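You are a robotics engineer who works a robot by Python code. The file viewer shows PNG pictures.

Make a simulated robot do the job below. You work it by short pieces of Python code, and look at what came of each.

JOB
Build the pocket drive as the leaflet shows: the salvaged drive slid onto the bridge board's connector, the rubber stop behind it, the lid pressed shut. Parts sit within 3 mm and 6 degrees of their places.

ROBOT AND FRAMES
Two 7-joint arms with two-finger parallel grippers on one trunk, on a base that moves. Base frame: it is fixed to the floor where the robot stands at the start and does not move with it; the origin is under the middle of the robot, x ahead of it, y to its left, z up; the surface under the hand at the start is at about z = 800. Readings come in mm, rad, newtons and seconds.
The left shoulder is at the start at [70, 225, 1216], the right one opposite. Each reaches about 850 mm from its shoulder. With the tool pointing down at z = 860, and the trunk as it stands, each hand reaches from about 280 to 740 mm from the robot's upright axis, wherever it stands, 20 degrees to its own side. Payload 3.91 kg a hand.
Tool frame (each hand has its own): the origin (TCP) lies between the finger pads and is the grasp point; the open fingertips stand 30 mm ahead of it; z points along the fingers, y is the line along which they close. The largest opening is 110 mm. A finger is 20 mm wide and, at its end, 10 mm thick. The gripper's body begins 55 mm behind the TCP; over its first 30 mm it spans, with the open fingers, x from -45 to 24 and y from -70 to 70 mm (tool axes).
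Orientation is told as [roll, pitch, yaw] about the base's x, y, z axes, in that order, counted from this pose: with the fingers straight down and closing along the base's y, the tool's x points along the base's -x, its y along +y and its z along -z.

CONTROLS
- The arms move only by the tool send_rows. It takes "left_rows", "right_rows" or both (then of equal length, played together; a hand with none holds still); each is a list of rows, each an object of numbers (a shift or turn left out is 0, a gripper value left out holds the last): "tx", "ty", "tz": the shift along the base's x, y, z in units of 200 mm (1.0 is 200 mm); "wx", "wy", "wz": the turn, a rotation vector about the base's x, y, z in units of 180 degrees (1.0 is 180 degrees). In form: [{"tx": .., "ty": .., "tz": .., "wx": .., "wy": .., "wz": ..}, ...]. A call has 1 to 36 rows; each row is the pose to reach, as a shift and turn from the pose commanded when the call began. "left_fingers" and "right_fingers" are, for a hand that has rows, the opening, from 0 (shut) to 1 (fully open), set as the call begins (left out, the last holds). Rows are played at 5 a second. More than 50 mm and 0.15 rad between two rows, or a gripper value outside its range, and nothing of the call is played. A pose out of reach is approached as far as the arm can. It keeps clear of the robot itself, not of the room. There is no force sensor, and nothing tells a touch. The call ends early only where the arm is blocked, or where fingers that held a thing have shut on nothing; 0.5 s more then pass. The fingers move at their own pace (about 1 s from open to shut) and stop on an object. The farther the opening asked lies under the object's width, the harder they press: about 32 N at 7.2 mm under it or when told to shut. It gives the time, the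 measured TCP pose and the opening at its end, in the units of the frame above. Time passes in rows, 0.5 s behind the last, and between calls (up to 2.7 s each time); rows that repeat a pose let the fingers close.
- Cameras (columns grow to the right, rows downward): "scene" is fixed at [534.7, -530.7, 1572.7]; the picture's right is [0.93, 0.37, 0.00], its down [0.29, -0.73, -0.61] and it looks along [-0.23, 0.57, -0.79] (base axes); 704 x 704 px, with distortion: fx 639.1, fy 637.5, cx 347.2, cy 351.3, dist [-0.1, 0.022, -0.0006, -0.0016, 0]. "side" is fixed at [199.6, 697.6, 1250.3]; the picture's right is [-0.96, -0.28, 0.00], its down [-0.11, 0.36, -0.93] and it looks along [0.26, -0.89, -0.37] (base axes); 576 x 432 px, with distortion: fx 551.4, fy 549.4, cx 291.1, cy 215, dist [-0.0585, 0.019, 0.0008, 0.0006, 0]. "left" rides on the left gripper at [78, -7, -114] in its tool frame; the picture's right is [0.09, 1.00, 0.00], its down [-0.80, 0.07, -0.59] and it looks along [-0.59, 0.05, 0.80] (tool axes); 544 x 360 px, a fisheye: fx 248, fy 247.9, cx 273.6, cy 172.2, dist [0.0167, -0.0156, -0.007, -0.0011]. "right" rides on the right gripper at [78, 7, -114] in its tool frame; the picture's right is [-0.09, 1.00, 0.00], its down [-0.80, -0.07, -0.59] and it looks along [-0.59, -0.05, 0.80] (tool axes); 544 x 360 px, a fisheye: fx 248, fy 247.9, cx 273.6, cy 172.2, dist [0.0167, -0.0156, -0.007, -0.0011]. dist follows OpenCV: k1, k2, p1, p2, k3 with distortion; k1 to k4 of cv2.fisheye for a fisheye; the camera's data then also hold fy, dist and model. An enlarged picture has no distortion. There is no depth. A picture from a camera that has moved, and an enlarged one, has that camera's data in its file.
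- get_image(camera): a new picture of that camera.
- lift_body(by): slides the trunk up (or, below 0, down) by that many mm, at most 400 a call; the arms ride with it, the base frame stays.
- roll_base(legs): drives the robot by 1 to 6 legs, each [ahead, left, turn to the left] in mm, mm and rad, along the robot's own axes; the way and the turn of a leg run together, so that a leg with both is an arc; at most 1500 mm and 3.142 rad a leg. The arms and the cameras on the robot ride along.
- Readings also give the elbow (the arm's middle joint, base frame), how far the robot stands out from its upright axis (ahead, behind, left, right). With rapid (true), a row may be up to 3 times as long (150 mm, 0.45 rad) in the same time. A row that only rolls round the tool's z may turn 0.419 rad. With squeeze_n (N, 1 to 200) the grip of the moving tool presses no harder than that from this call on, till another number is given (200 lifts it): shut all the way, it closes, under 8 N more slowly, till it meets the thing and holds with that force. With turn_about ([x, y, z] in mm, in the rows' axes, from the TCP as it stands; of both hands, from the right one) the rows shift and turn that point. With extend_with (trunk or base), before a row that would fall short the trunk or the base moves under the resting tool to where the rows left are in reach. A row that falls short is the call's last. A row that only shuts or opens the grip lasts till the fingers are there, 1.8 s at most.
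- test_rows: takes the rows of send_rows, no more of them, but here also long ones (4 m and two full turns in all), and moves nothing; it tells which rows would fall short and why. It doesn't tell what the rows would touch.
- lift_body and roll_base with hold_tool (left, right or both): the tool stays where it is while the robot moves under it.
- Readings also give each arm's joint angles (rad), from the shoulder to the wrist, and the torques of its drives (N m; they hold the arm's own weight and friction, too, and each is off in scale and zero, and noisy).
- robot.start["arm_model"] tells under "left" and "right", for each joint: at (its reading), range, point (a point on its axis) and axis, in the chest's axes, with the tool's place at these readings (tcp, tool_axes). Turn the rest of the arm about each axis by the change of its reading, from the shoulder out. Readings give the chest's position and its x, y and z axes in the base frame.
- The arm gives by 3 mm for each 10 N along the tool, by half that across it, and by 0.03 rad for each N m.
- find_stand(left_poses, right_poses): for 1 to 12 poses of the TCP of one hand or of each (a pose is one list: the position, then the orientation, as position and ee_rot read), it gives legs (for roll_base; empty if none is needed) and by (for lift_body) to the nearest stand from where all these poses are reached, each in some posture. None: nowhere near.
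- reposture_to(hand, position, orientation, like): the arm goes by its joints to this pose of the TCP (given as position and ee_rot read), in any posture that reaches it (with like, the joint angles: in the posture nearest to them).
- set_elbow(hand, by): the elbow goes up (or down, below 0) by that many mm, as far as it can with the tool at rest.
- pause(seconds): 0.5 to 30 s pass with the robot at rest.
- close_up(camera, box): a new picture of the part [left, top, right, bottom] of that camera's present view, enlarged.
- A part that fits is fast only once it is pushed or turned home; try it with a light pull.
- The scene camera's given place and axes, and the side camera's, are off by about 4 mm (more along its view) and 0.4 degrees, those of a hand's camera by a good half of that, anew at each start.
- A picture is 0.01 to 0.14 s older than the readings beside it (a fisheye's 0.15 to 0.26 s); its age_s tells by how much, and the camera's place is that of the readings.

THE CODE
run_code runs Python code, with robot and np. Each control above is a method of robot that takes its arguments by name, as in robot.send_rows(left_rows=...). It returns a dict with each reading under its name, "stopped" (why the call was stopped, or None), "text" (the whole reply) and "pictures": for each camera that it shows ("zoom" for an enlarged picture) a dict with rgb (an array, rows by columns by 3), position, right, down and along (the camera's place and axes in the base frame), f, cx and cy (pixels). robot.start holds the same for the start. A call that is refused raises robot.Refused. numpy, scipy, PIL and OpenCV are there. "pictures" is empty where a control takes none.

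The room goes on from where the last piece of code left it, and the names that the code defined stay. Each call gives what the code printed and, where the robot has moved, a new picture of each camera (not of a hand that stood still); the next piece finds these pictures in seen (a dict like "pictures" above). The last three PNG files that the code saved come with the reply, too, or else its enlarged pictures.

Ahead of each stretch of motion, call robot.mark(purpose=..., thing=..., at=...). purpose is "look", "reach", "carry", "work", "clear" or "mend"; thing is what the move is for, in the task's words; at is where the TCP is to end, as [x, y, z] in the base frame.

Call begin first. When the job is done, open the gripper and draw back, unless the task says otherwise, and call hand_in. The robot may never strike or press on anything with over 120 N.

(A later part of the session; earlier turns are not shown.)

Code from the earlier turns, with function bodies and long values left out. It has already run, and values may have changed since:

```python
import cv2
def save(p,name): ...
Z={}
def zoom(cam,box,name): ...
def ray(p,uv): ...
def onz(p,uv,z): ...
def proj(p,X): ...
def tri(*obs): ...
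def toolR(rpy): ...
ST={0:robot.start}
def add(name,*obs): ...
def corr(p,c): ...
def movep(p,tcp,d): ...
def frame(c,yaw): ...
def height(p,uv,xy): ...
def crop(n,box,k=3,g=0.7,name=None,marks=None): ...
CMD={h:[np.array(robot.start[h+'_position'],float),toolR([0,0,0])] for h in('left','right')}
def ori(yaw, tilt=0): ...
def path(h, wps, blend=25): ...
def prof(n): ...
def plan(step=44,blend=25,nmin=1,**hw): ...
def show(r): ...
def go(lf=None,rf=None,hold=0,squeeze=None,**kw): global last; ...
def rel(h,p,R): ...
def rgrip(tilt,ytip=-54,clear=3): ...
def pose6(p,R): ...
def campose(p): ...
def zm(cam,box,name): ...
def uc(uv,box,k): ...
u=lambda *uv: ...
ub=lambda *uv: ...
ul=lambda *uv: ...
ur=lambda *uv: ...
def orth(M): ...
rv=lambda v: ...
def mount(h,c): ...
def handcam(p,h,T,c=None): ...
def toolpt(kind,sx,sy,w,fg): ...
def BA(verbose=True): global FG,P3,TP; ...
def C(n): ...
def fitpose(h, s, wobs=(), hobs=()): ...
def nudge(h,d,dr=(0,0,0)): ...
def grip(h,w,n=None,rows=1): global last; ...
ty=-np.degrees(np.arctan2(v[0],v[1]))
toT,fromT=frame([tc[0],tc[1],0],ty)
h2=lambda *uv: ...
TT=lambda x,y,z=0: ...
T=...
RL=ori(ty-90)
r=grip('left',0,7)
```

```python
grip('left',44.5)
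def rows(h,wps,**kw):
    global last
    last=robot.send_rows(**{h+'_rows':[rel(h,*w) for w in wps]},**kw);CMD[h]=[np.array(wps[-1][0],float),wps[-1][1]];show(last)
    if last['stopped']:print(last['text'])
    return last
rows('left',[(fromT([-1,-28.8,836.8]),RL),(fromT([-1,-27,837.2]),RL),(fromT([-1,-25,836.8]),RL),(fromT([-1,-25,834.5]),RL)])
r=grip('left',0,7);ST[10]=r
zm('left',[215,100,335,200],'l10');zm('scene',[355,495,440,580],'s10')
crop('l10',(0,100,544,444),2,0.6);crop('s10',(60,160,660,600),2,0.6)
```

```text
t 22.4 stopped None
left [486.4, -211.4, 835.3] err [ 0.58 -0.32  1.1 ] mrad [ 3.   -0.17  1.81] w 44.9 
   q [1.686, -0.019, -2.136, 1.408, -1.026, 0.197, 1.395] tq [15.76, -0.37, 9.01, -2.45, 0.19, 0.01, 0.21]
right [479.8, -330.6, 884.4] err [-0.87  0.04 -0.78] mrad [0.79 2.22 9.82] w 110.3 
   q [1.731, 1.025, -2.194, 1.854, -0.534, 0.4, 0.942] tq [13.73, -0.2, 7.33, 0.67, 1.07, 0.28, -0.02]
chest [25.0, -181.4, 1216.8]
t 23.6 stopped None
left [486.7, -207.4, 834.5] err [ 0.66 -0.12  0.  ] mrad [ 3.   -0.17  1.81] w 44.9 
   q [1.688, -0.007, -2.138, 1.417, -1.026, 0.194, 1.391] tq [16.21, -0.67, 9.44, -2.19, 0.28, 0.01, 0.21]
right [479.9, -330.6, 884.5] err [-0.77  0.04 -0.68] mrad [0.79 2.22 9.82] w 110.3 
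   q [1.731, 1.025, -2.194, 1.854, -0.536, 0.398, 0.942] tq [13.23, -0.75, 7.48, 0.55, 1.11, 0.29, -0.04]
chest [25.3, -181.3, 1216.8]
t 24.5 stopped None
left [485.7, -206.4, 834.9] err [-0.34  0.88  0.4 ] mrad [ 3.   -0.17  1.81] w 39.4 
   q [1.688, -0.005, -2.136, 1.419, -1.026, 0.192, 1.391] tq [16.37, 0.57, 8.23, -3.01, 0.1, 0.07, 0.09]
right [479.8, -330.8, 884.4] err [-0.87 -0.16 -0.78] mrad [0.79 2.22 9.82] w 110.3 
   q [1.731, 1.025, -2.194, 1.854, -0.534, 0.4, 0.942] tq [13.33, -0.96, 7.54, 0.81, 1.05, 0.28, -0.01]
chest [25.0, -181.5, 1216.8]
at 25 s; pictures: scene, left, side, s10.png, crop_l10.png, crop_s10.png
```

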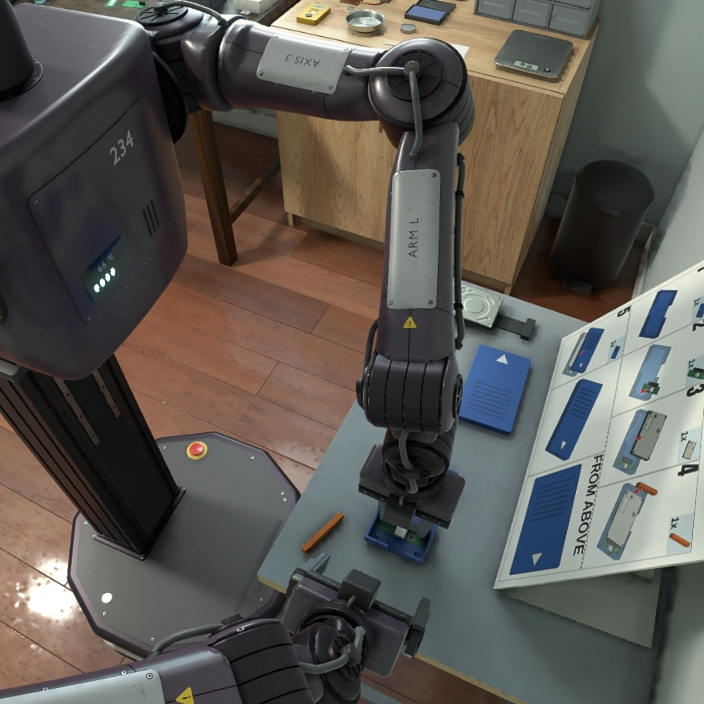

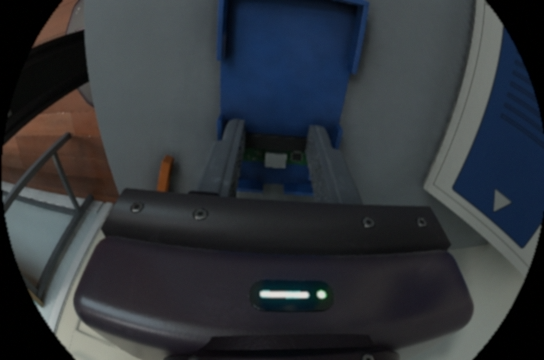

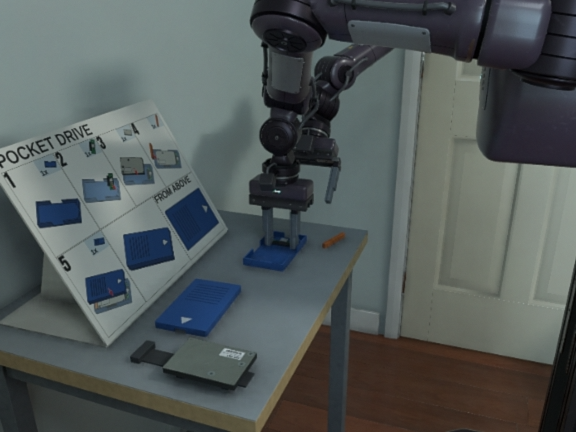

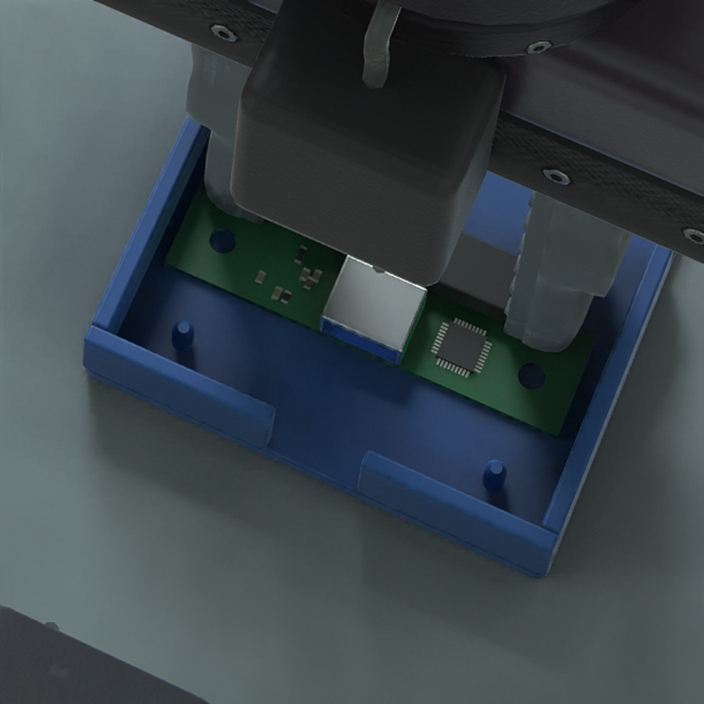

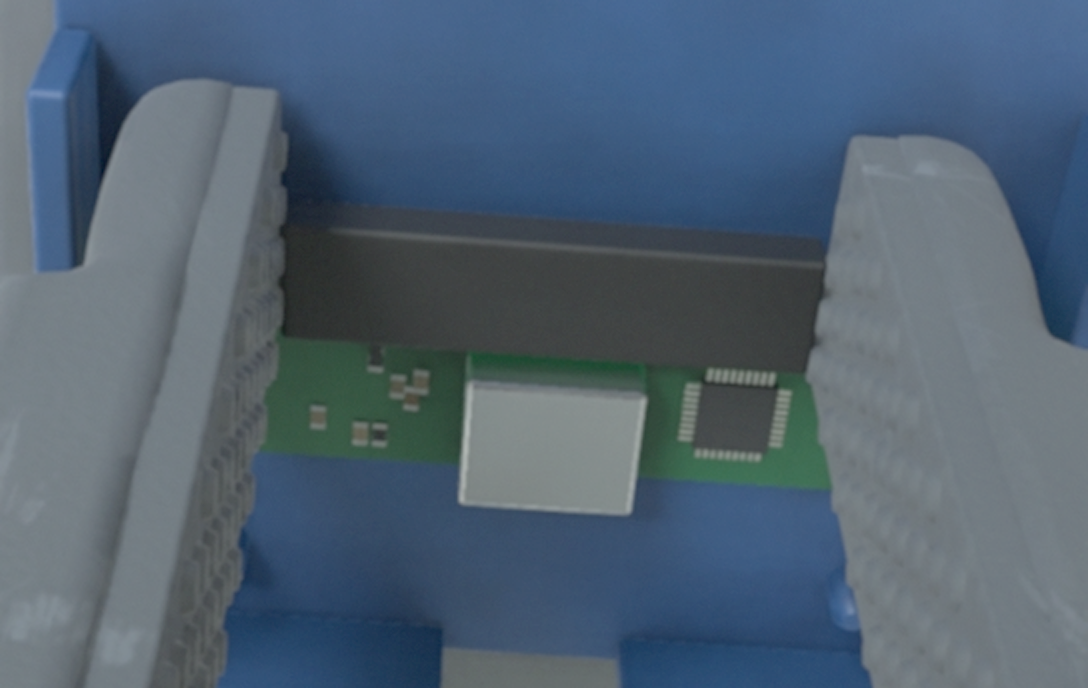

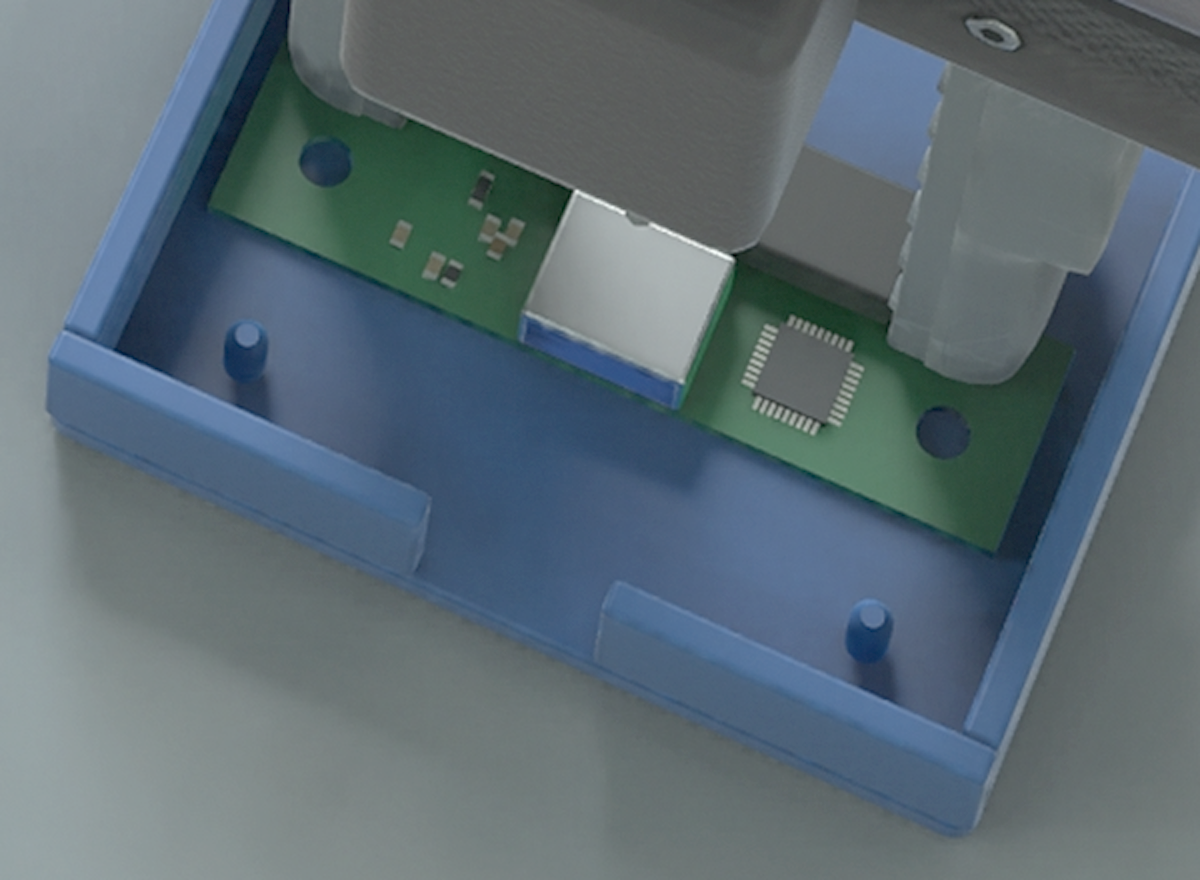

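```python
us=lambda *uv:uc(uv,np.array([60,160]),2)
H=toT(onz(C('s10'),[us(325,161),us(943,432.5)],804.15));PN=toT(onz(C('s10'),[us(247.5,334),us(873.5,614)],807.95));print(H,PN)
d=(PN-H).mean(0);dy=np.degrees(((PN-H)[1,1]-(PN-H)[0,1])/52);print(d,dy)
c=toT(CMD['left'][0]);RL=ori(ty-90+dy)
robot.mark(purpose='carry',thing='bridge board',at=list(map(float,fromT(c+[d[0],d[1],0]))))
r=go(left=[(fromT(c+[0,-3,7.5]),RL),(fromT(c+[d[0],d[1],7]),RL)],step=6,blend=2);ST[11]=r
zm('left',[215,100,335,200],'l11');zm('scene',[355,495,440,580],'s11');zm('side',[245,205,325,270],'d11')
crop('l11',(0,100,544,444),2,0.6);crop('s11',(60,160,660,600),2,0.6);crop('d11',(80,100,480,340),2.5,0.6)
```

```text
[[-26.55 -38.99 804.15]
 [ 25.38 -38.79 804.15]] [[-25.97 -55.92 807.95]
 [ 25.95 -55.83 807.95]]
[  0.57 -16.98   3.8 ] -0.11108927781425548
t 26.0 stopped None
left [485.3, -223.5, 842.4] err [-0.36  0.77  0.9 ] mrad [5.1  1.72 3.76] w 39.4 
   q [1.689, -0.049, -2.115, 1.382, -1.051, 0.211, 1.401] tq [16.43, 0.69, 9.69, -2.69, 0.19, 0.07, 0.09]
right [479.9, -330.7, 884.4] err [-0.77 -0.06 -0.78] mrad [0.79 2.22 9.82] w 110.3 
   q [1.731, 1.025, -2.194, 1.854, -0.536, 0.398, 0.942] tq [13.35, -1.17, 7.3, 0.71, 1.05, 0.3, -0.06]
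chest [25.3, -181.6, 1216.8]
at 26 s; pictures: scene, left, side, crop_l11.png, crop_s11.png, crop_d11.png
```

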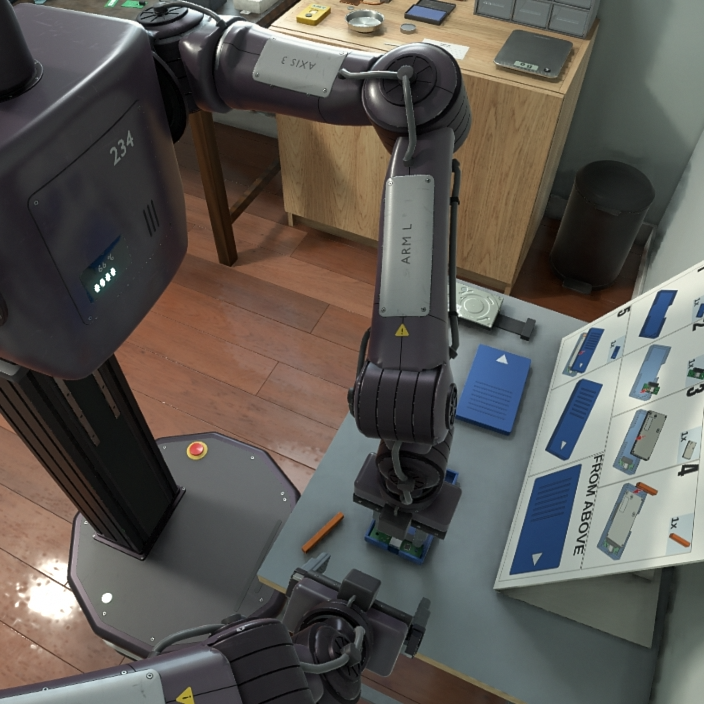

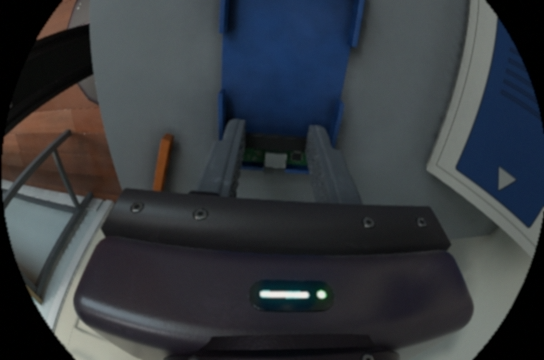

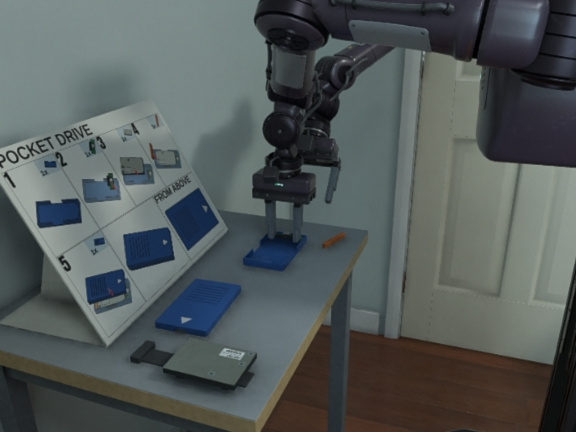

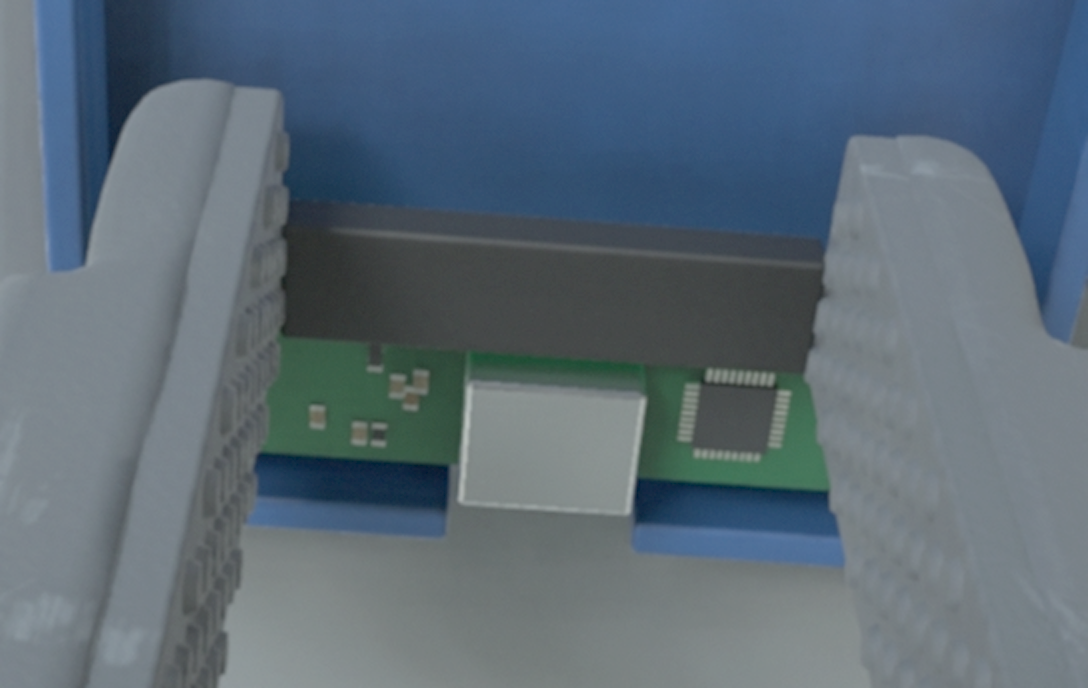

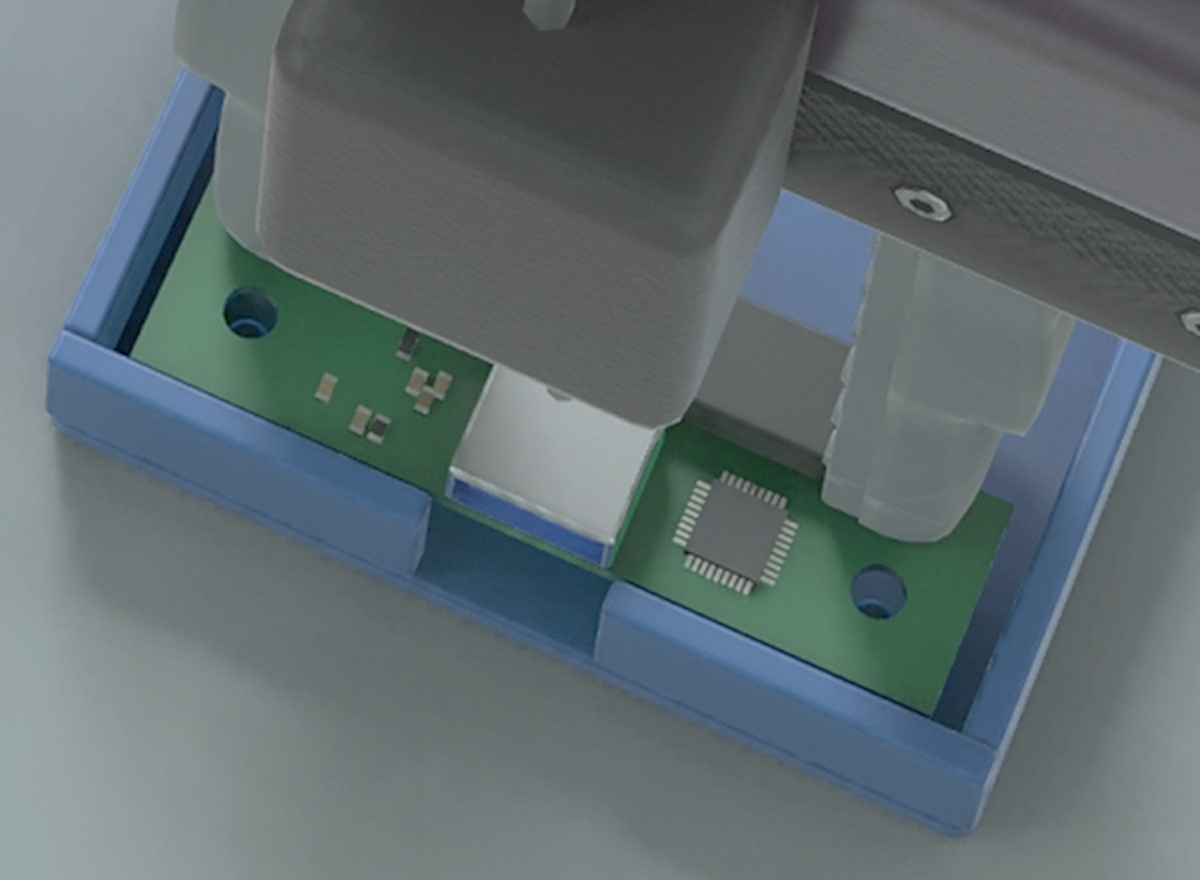

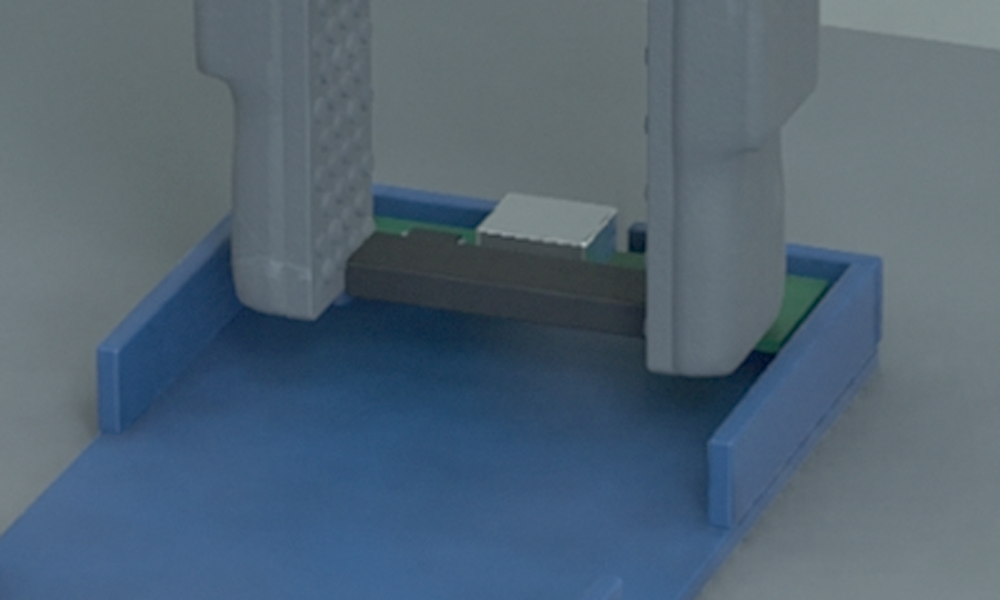

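```python
H=toT(onz(C('s11'),[us(250,311.5),us(879,591.5)],811.2));d=(PN-H).mean(0);print(H,d)
c=toT(CMD['left'][0]);c[:2]+=d[:2]
robot.mark(purpose='work',thing='bridge board',at=list(map(float,fromT([c[0],c[1],834.5]))))
r=rows('left',[(fromT([c[0],c[1],z]),RL) for z in (840.5,838.5,836.5,834.5,833,832,832)]);ST[12]=r
zm('left',[215,100,335,200],'l12');zm('scene',[355,495,440,580],'s12');zm('right',[255,95,305,135],'r12')
crop('l12',(0,100,544,444),2,0.6);crop('s12',(60,160,660,600),2,0.6);crop('r12',(0,0,544,544),1.6,0.6)
```

```text
[[-26.1  -55.42 811.2 ]
 [ 25.88 -55.26 811.2 ]] [ 0.1  -0.53 -3.25]
t 27.5 stopped None
left [485.9, -224.5, 834.3] err [0.17 0.31 2.3 ] mrad [ 3.   -0.17  4.75] w 39.4 
   q [1.672, -0.056, -2.124, 1.363, -1.042, 0.204, 1.395] tq [14.84, -0.01, 7.36, -1.78, 0.21, 0.05, 0.08]
right [479.7, -330.7, 884.5] err [-0.97 -0.06 -0.68] mrad [0.79 2.22 9.82] w 110.3 
   q [1.73, 1.023, -2.194, 1.852, -0.534, 0.4, 0.942] tq [12.83, -1.24, 7.39, 0.09, 1.14, 0.33, -0.03]
chest [24.5, -179.8, 1216.9]
at 28 s; pictures: scene, left, side, crop_l12.png, crop_s12.png, crop_r12.png
```

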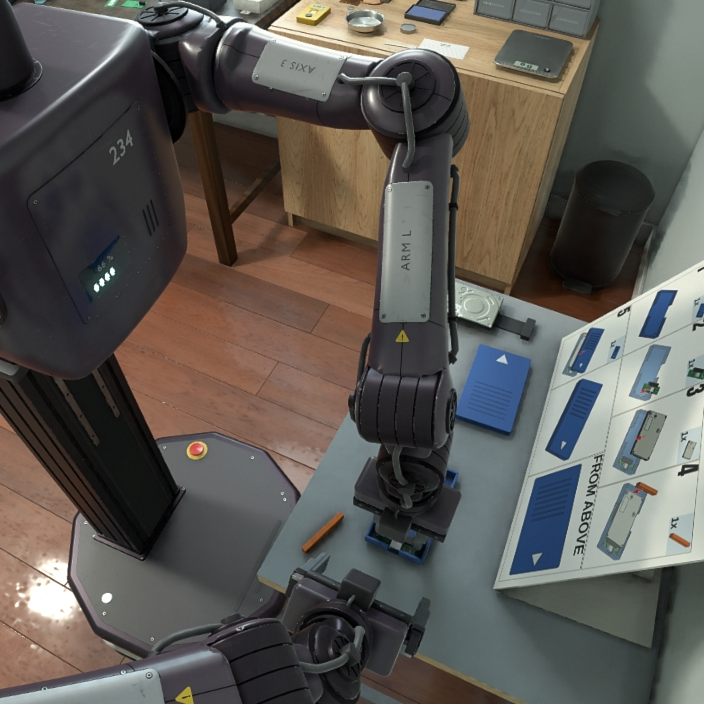

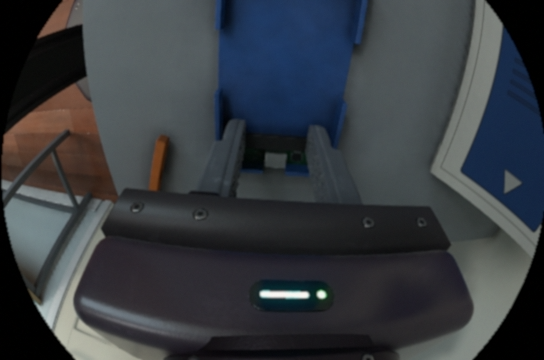

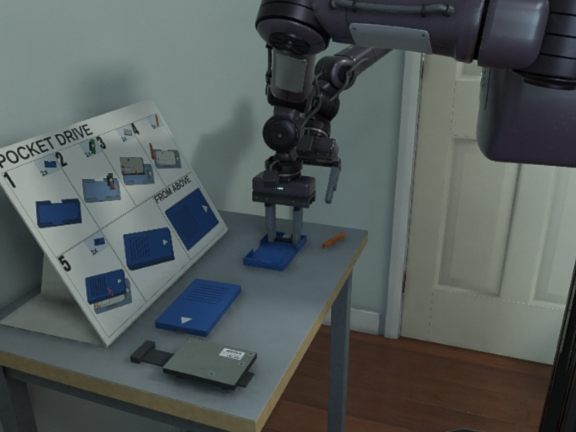

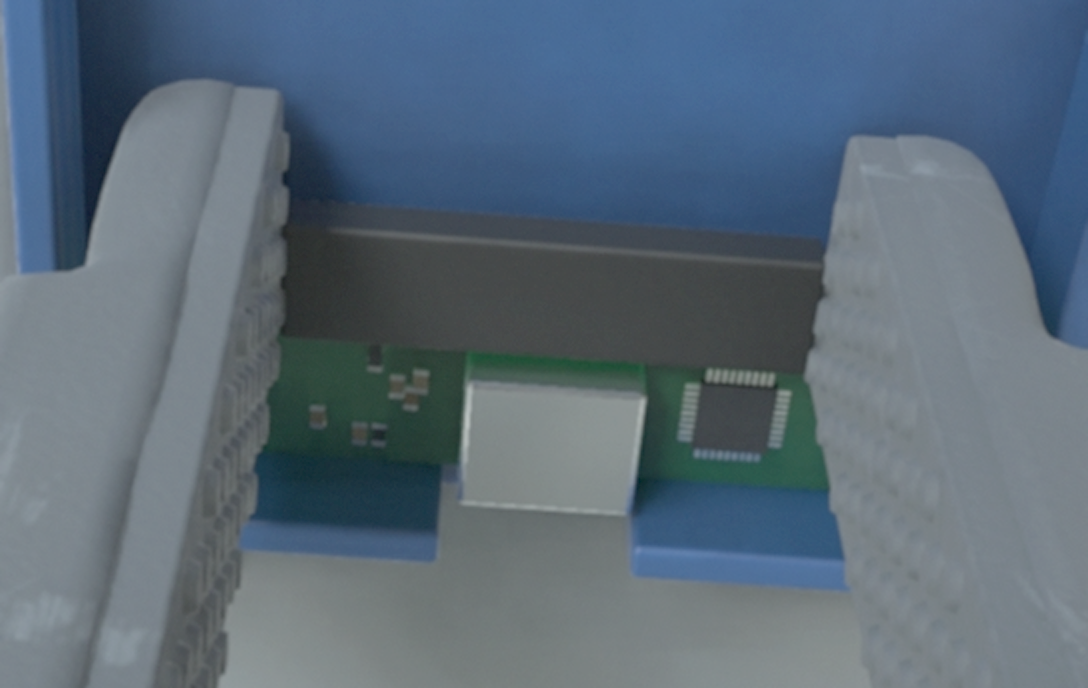

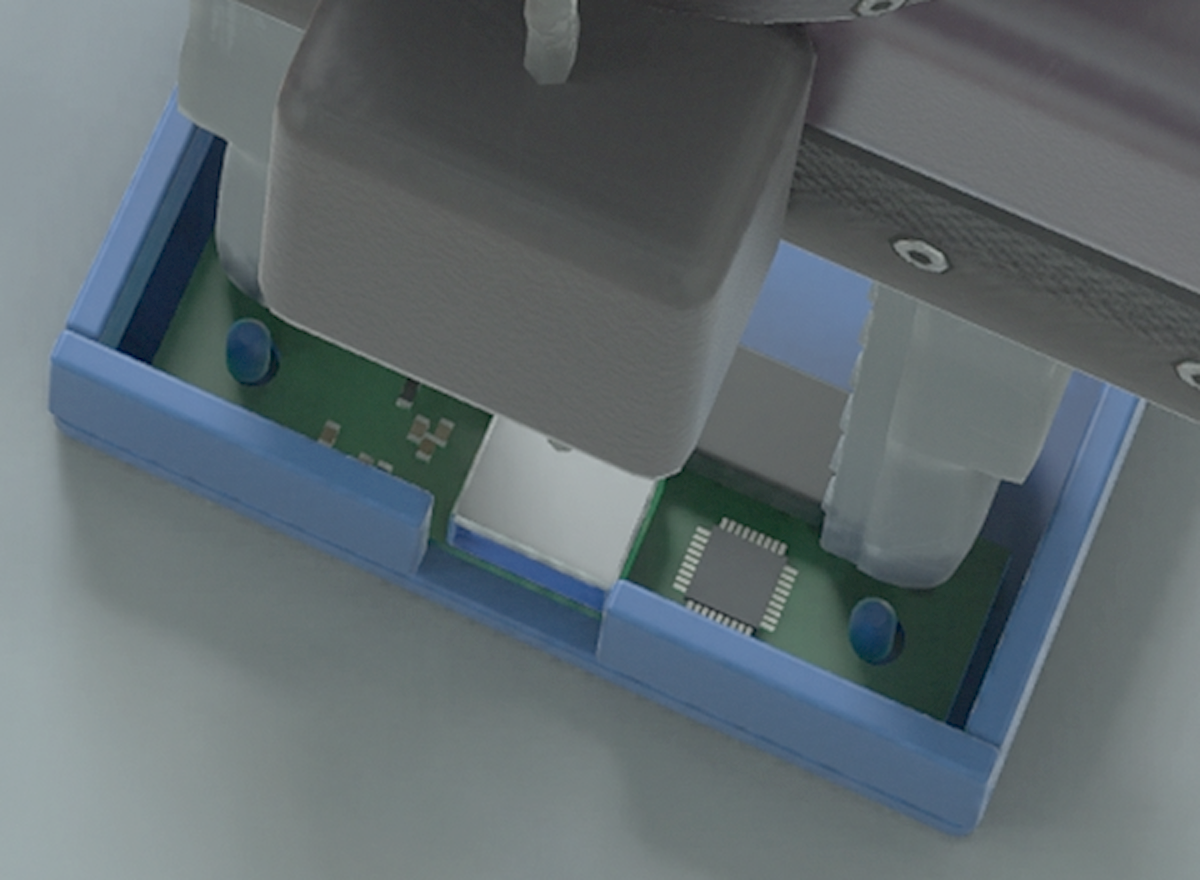

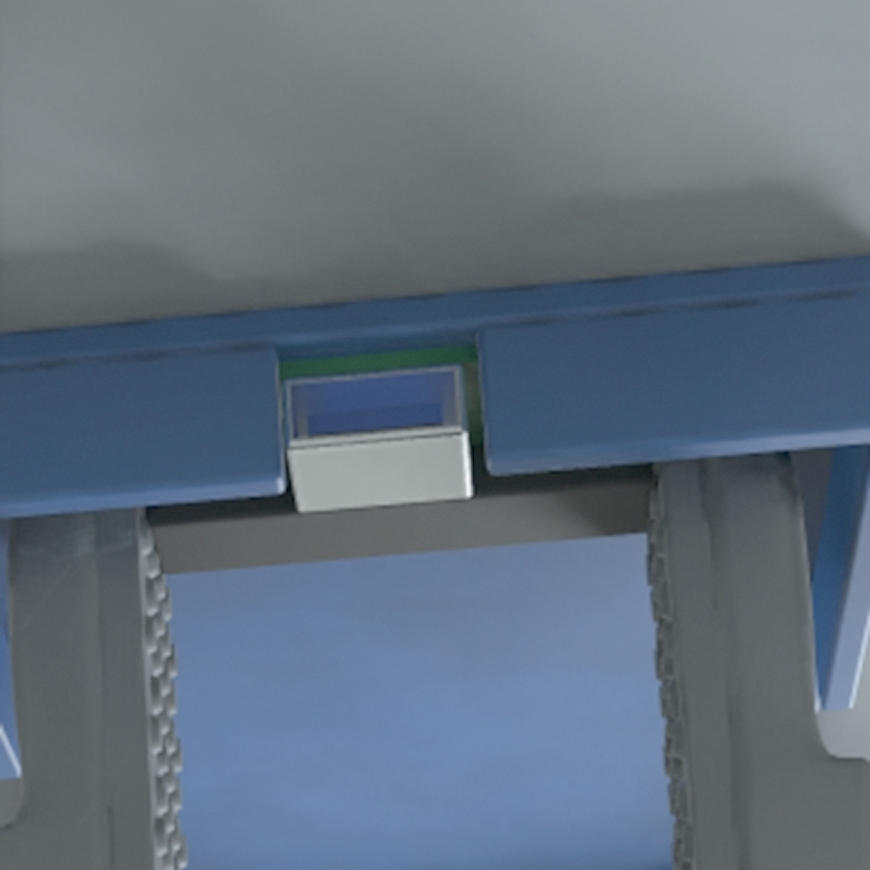

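```python
c[0]-=0.25
r=rows('left',[(fromT([c[0],c[1],z]),RL) for z in (830,829,829,832,835,836.5)]);ST[13]=r
zm('side',[235,215,325,285],'d13');zm('scene',[355,495,440,580],'s13');zm('right',[255,95,305,135],'r13')
crop('d13',(0,0,576,435),2,0.6);crop('s13',(60,160,660,600),2,0.6);crop('r13',(0,0,544,544),1.6,0.6)
```

```text
t 29.0 stopped None
left [485.3, -224.3, 835.9] err [-0.18  0.49 -0.6 ] mrad [ 4.99 -0.28  3.75] w 39.4 
   q [1.674, -0.056, -2.119, 1.367, -1.047, 0.202, 1.396] tq [16.98, -0.37, 9.33, -2.53, 0.05, 0.14, 0.1]
right [480.0, -330.8, 884.6] err [-0.67 -0.16 -0.58] mrad [0.79 2.22 9.82] w 110.3 
   q [1.731, 1.025, -2.194, 1.854, -0.536, 0.398, 0.942] tq [13.76, -0.18, 7.04, 0.69, 1.05, 0.2, -0.04]
chest [24.7, -180.8, 1217.0]
at 29 s; pictures: scene, side, crop_d13.png, crop_s13.png, crop_r13.png
```

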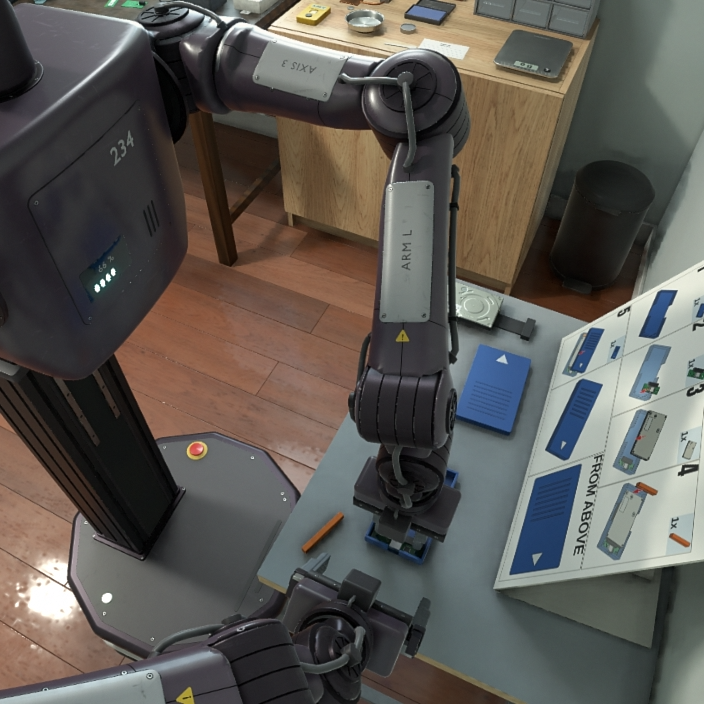

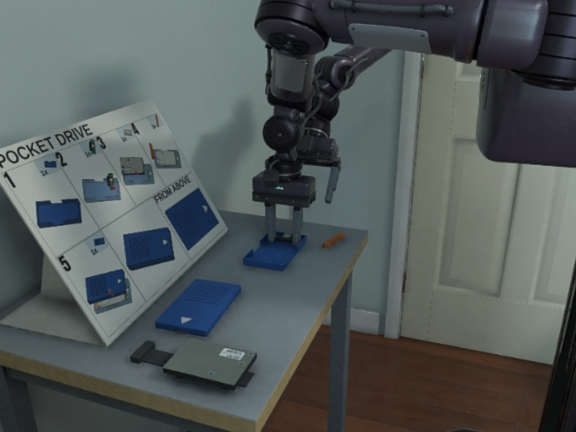

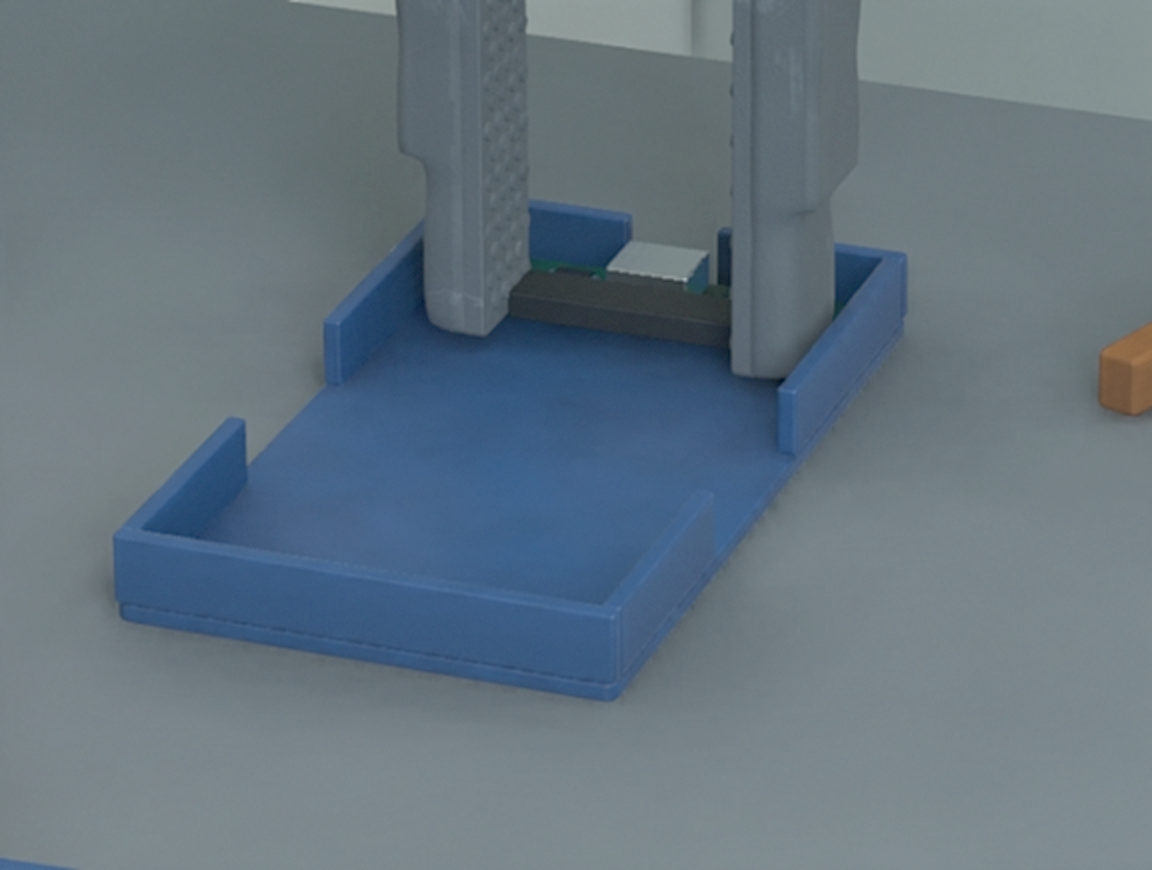

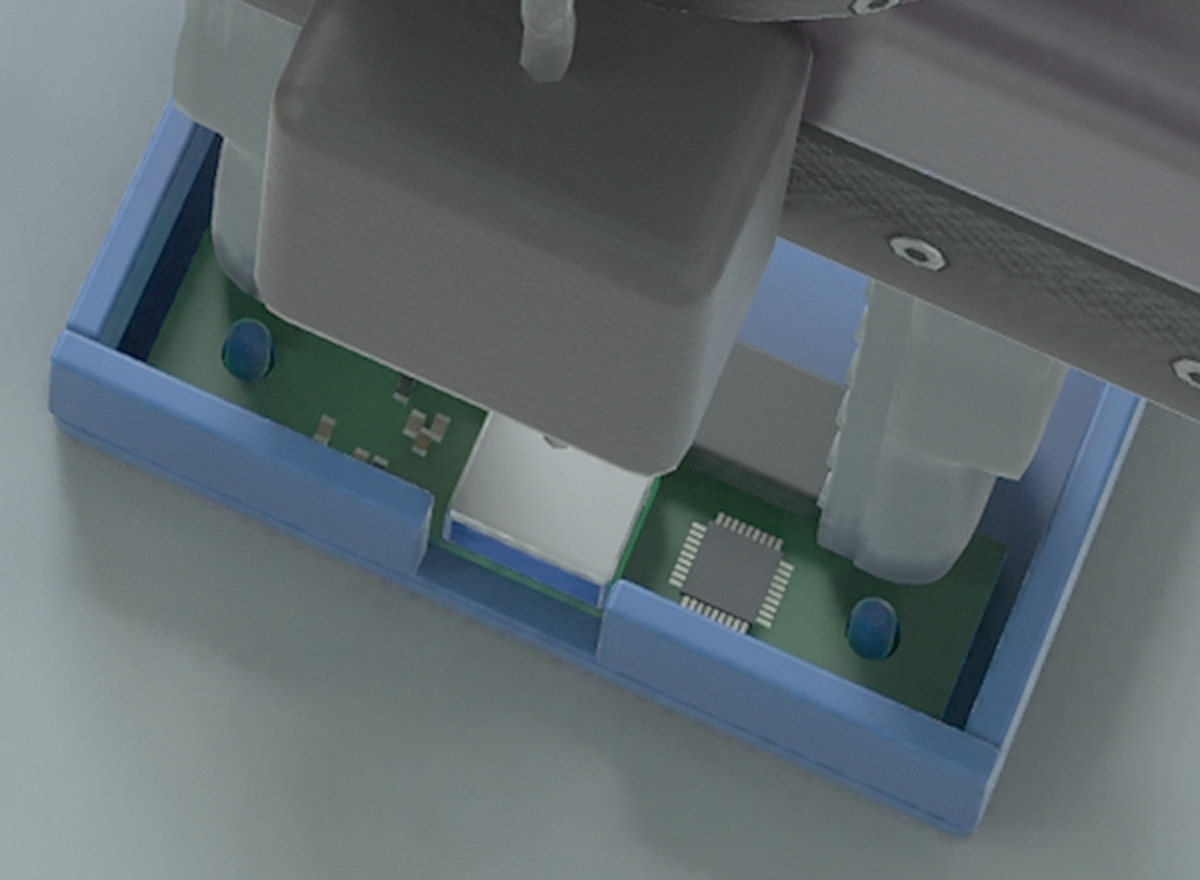

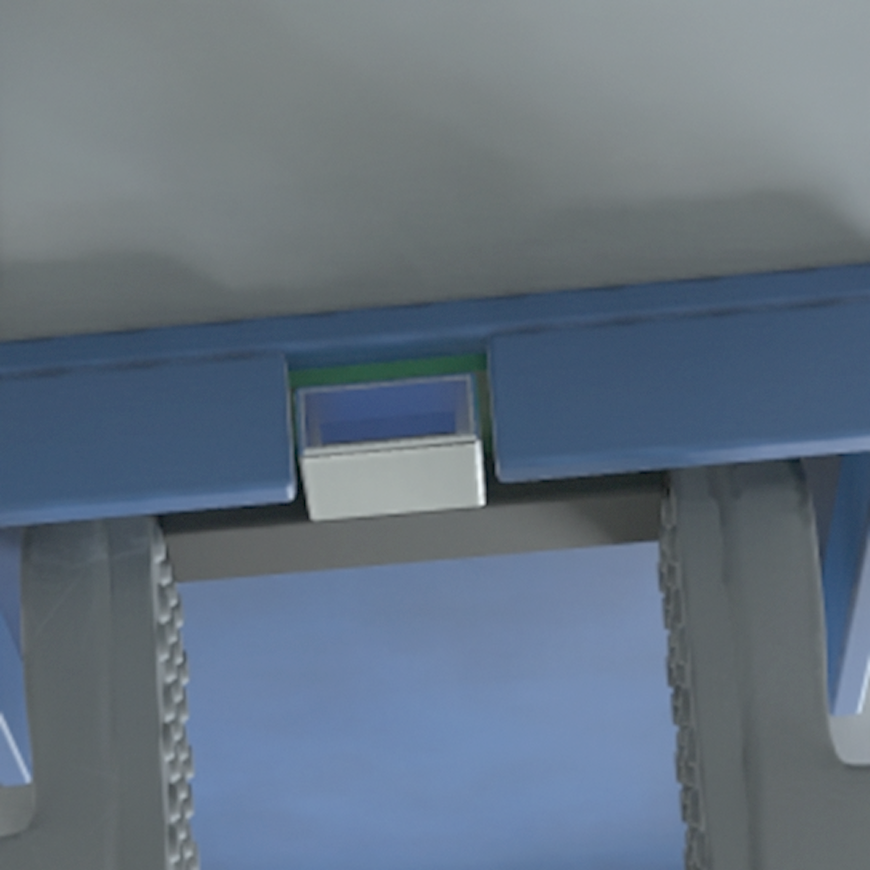

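```python
zm('left',[215,100,335,200],'l13');crop('l13',(0,100,544,444),2,0.6)
def shift(a,b,box,m=25):
    A=cv2.cvtColor(Z[a]['rgb'],cv2.COLOR_RGB2GRAY).astype(np.float32);B=cv2.cvtColor(Z[b]['rgb'],cv2.COLOR_RGB2GRAY).astype(np.float32)
    x0,y0,x1,y1=box;X0,Y0=max(0,x0-m),max(0,y0-m)
    R=cv2.matchTemplate(B[Y0:y1+m,X0:x1+m],A[y0:y1,x0:x1],cv2.TM_CCOEFF_NORMED);j,i=np.unravel_index(R.argmax(),R.shape)
    def sub(v,k): return 0 if k in(0,len(v)-1) else 0.5*(v[k-1]-v[k+1])/(v[k-1]-2*v[k]+v[k+1])
    return np.array([i+sub(R[j],i)+X0-x0,j+sub(R[:,i],j)+Y0-y0,R.max()])
print('chip in hand',shift('l12','l13',(335,280,400,335)),'notch in hand',shift('l12','l13',(305,362,350,400)))
print('scene chip',shift('s12','s13',(395,415,460,470)),'screw',shift('s12','s13',(500,270,540,305)),'tray',shift('s12','s13',(75,310,120,390)))
print('11->12 chip',shift('s11','s12',(395,395,460,445),40),'screw',shift('s11','s12',(500,245,540,280),40))
X=fromT([13,-56,805]);print(proj(C('s12'),[X+[0,0,1],X+[0,1,0]])-proj(C('s12'),X))
```

```text
chip in hand [0.   0.25 0.99] notch in hand [1.42 1.59 0.99]
scene chip [-1.93 -2.27  0.96] screw [-1.44 -0.93  0.95] tray [ 0.   -0.04  1.  ]
11->12 chip [-0.1  23.07  0.96] screw [-0.95 25.69  0.94]
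[[ 0.47 -2.39]
 [ 2.1  -5.93]]
at 29 s; pictures: l13.png, crop_l13.png
```

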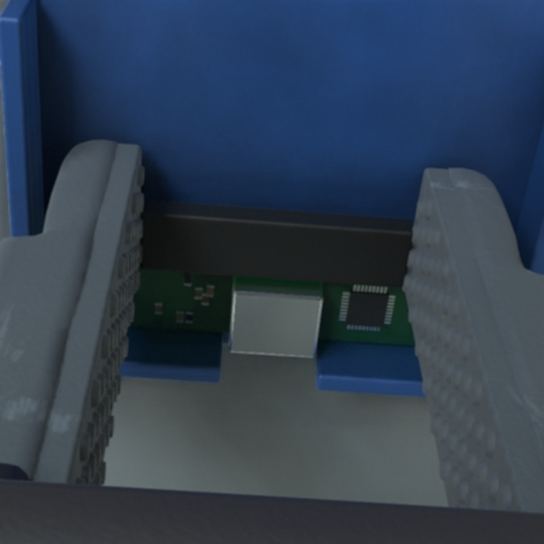

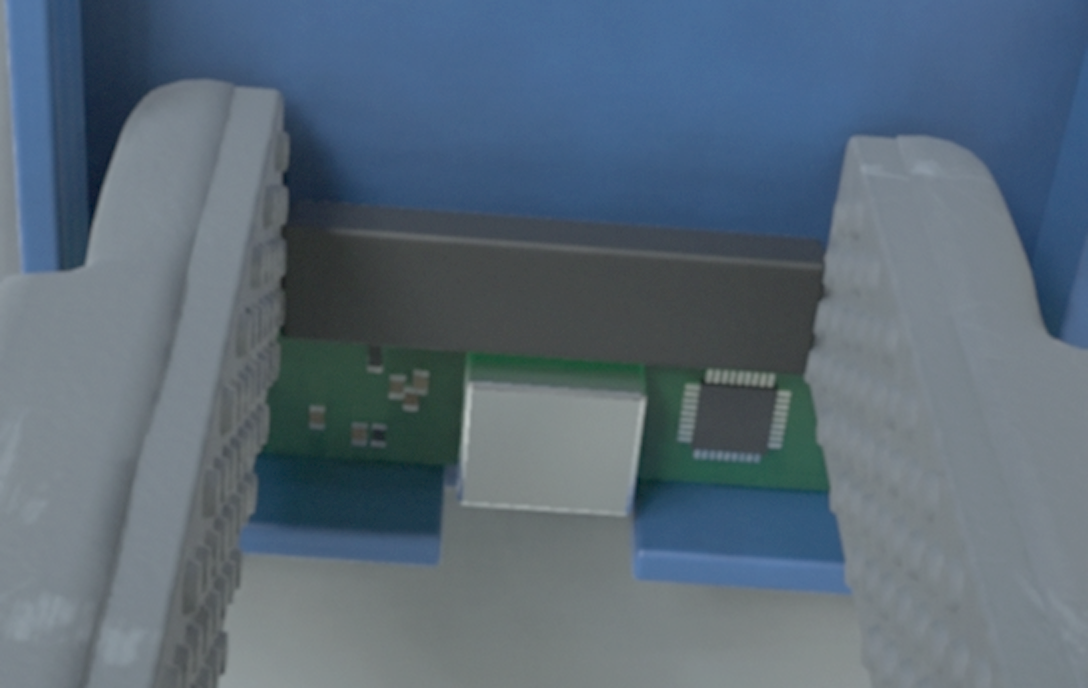

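```python
print('tray 11->12',shift('s11','s12',(75,310,120,390)))
r=rows('left',[(fromT([c[0],c[1],838]),RL)]);ST[14]=r
zm('left',[215,100,335,200],'l14');zm('scene',[355,495,440,580],'s14');zm('right',[255,95,305,135],'r14');zm('side',[235,215,325,285],'d14')
print('chip in hand',shift('l13','l14',(335,280,400,335)),'notch in hand',shift('l13','l14',(305,362,350,400)))
print('scene chip',shift('s13','s14',(395,415,460,470)),'screw',shift('s13','s14',(500,270,540,305)),'tray',shift('s13','s14',(75,310,120,390)))
print('side rear',shift('d13','d14',(45,255,90,320)),'front',shift('d13','d14',(425,115,465,170)),'usb',shift('d13','d14',(295,115,360,150)))
```

```text
tray 11->12 [ 1.3  -0.34  0.99]
t 29.6 stopped None
left [486.1, -224.0, 838.7] err [0.62 0.79 0.7 ] mrad [5.1  1.72 3.76] w 39.4 
   q [1.677, -0.052, -2.115, 1.372, -1.051, 0.204, 1.396] tq [16.52, -0.66, 9.31, -2.78, 0.12, 0.1, 0.17]
right [480.0, -330.7, 884.5] err [-0.67 -0.06 -0.68] mrad [0.79 2.22 9.82] w 110.3 
   q [1.731, 1.025, -2.194, 1.854, -0.536, 0.398, 0.942] tq [13.2, -0.9, 7.52, 0.39, 1.07, 0.33, -0.04]
chest [24.7, -180.8, 1217.1]
chip in hand [0.03 0.02 0.99] notch in hand [-0.07 -7.48  0.91]
scene chip [-0.12 -6.79  0.95] screw [ 0.07 -8.01  0.98] tray [0.04 0.04 1.  ]
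side rear [ 0.16 -0.2   0.99] front [-0.11 -0.35  0.99] usb [ 0.1  -7.03  0.98]
at 30 s; pictures: scene, side, s14.png, r14.png, d14.png
```

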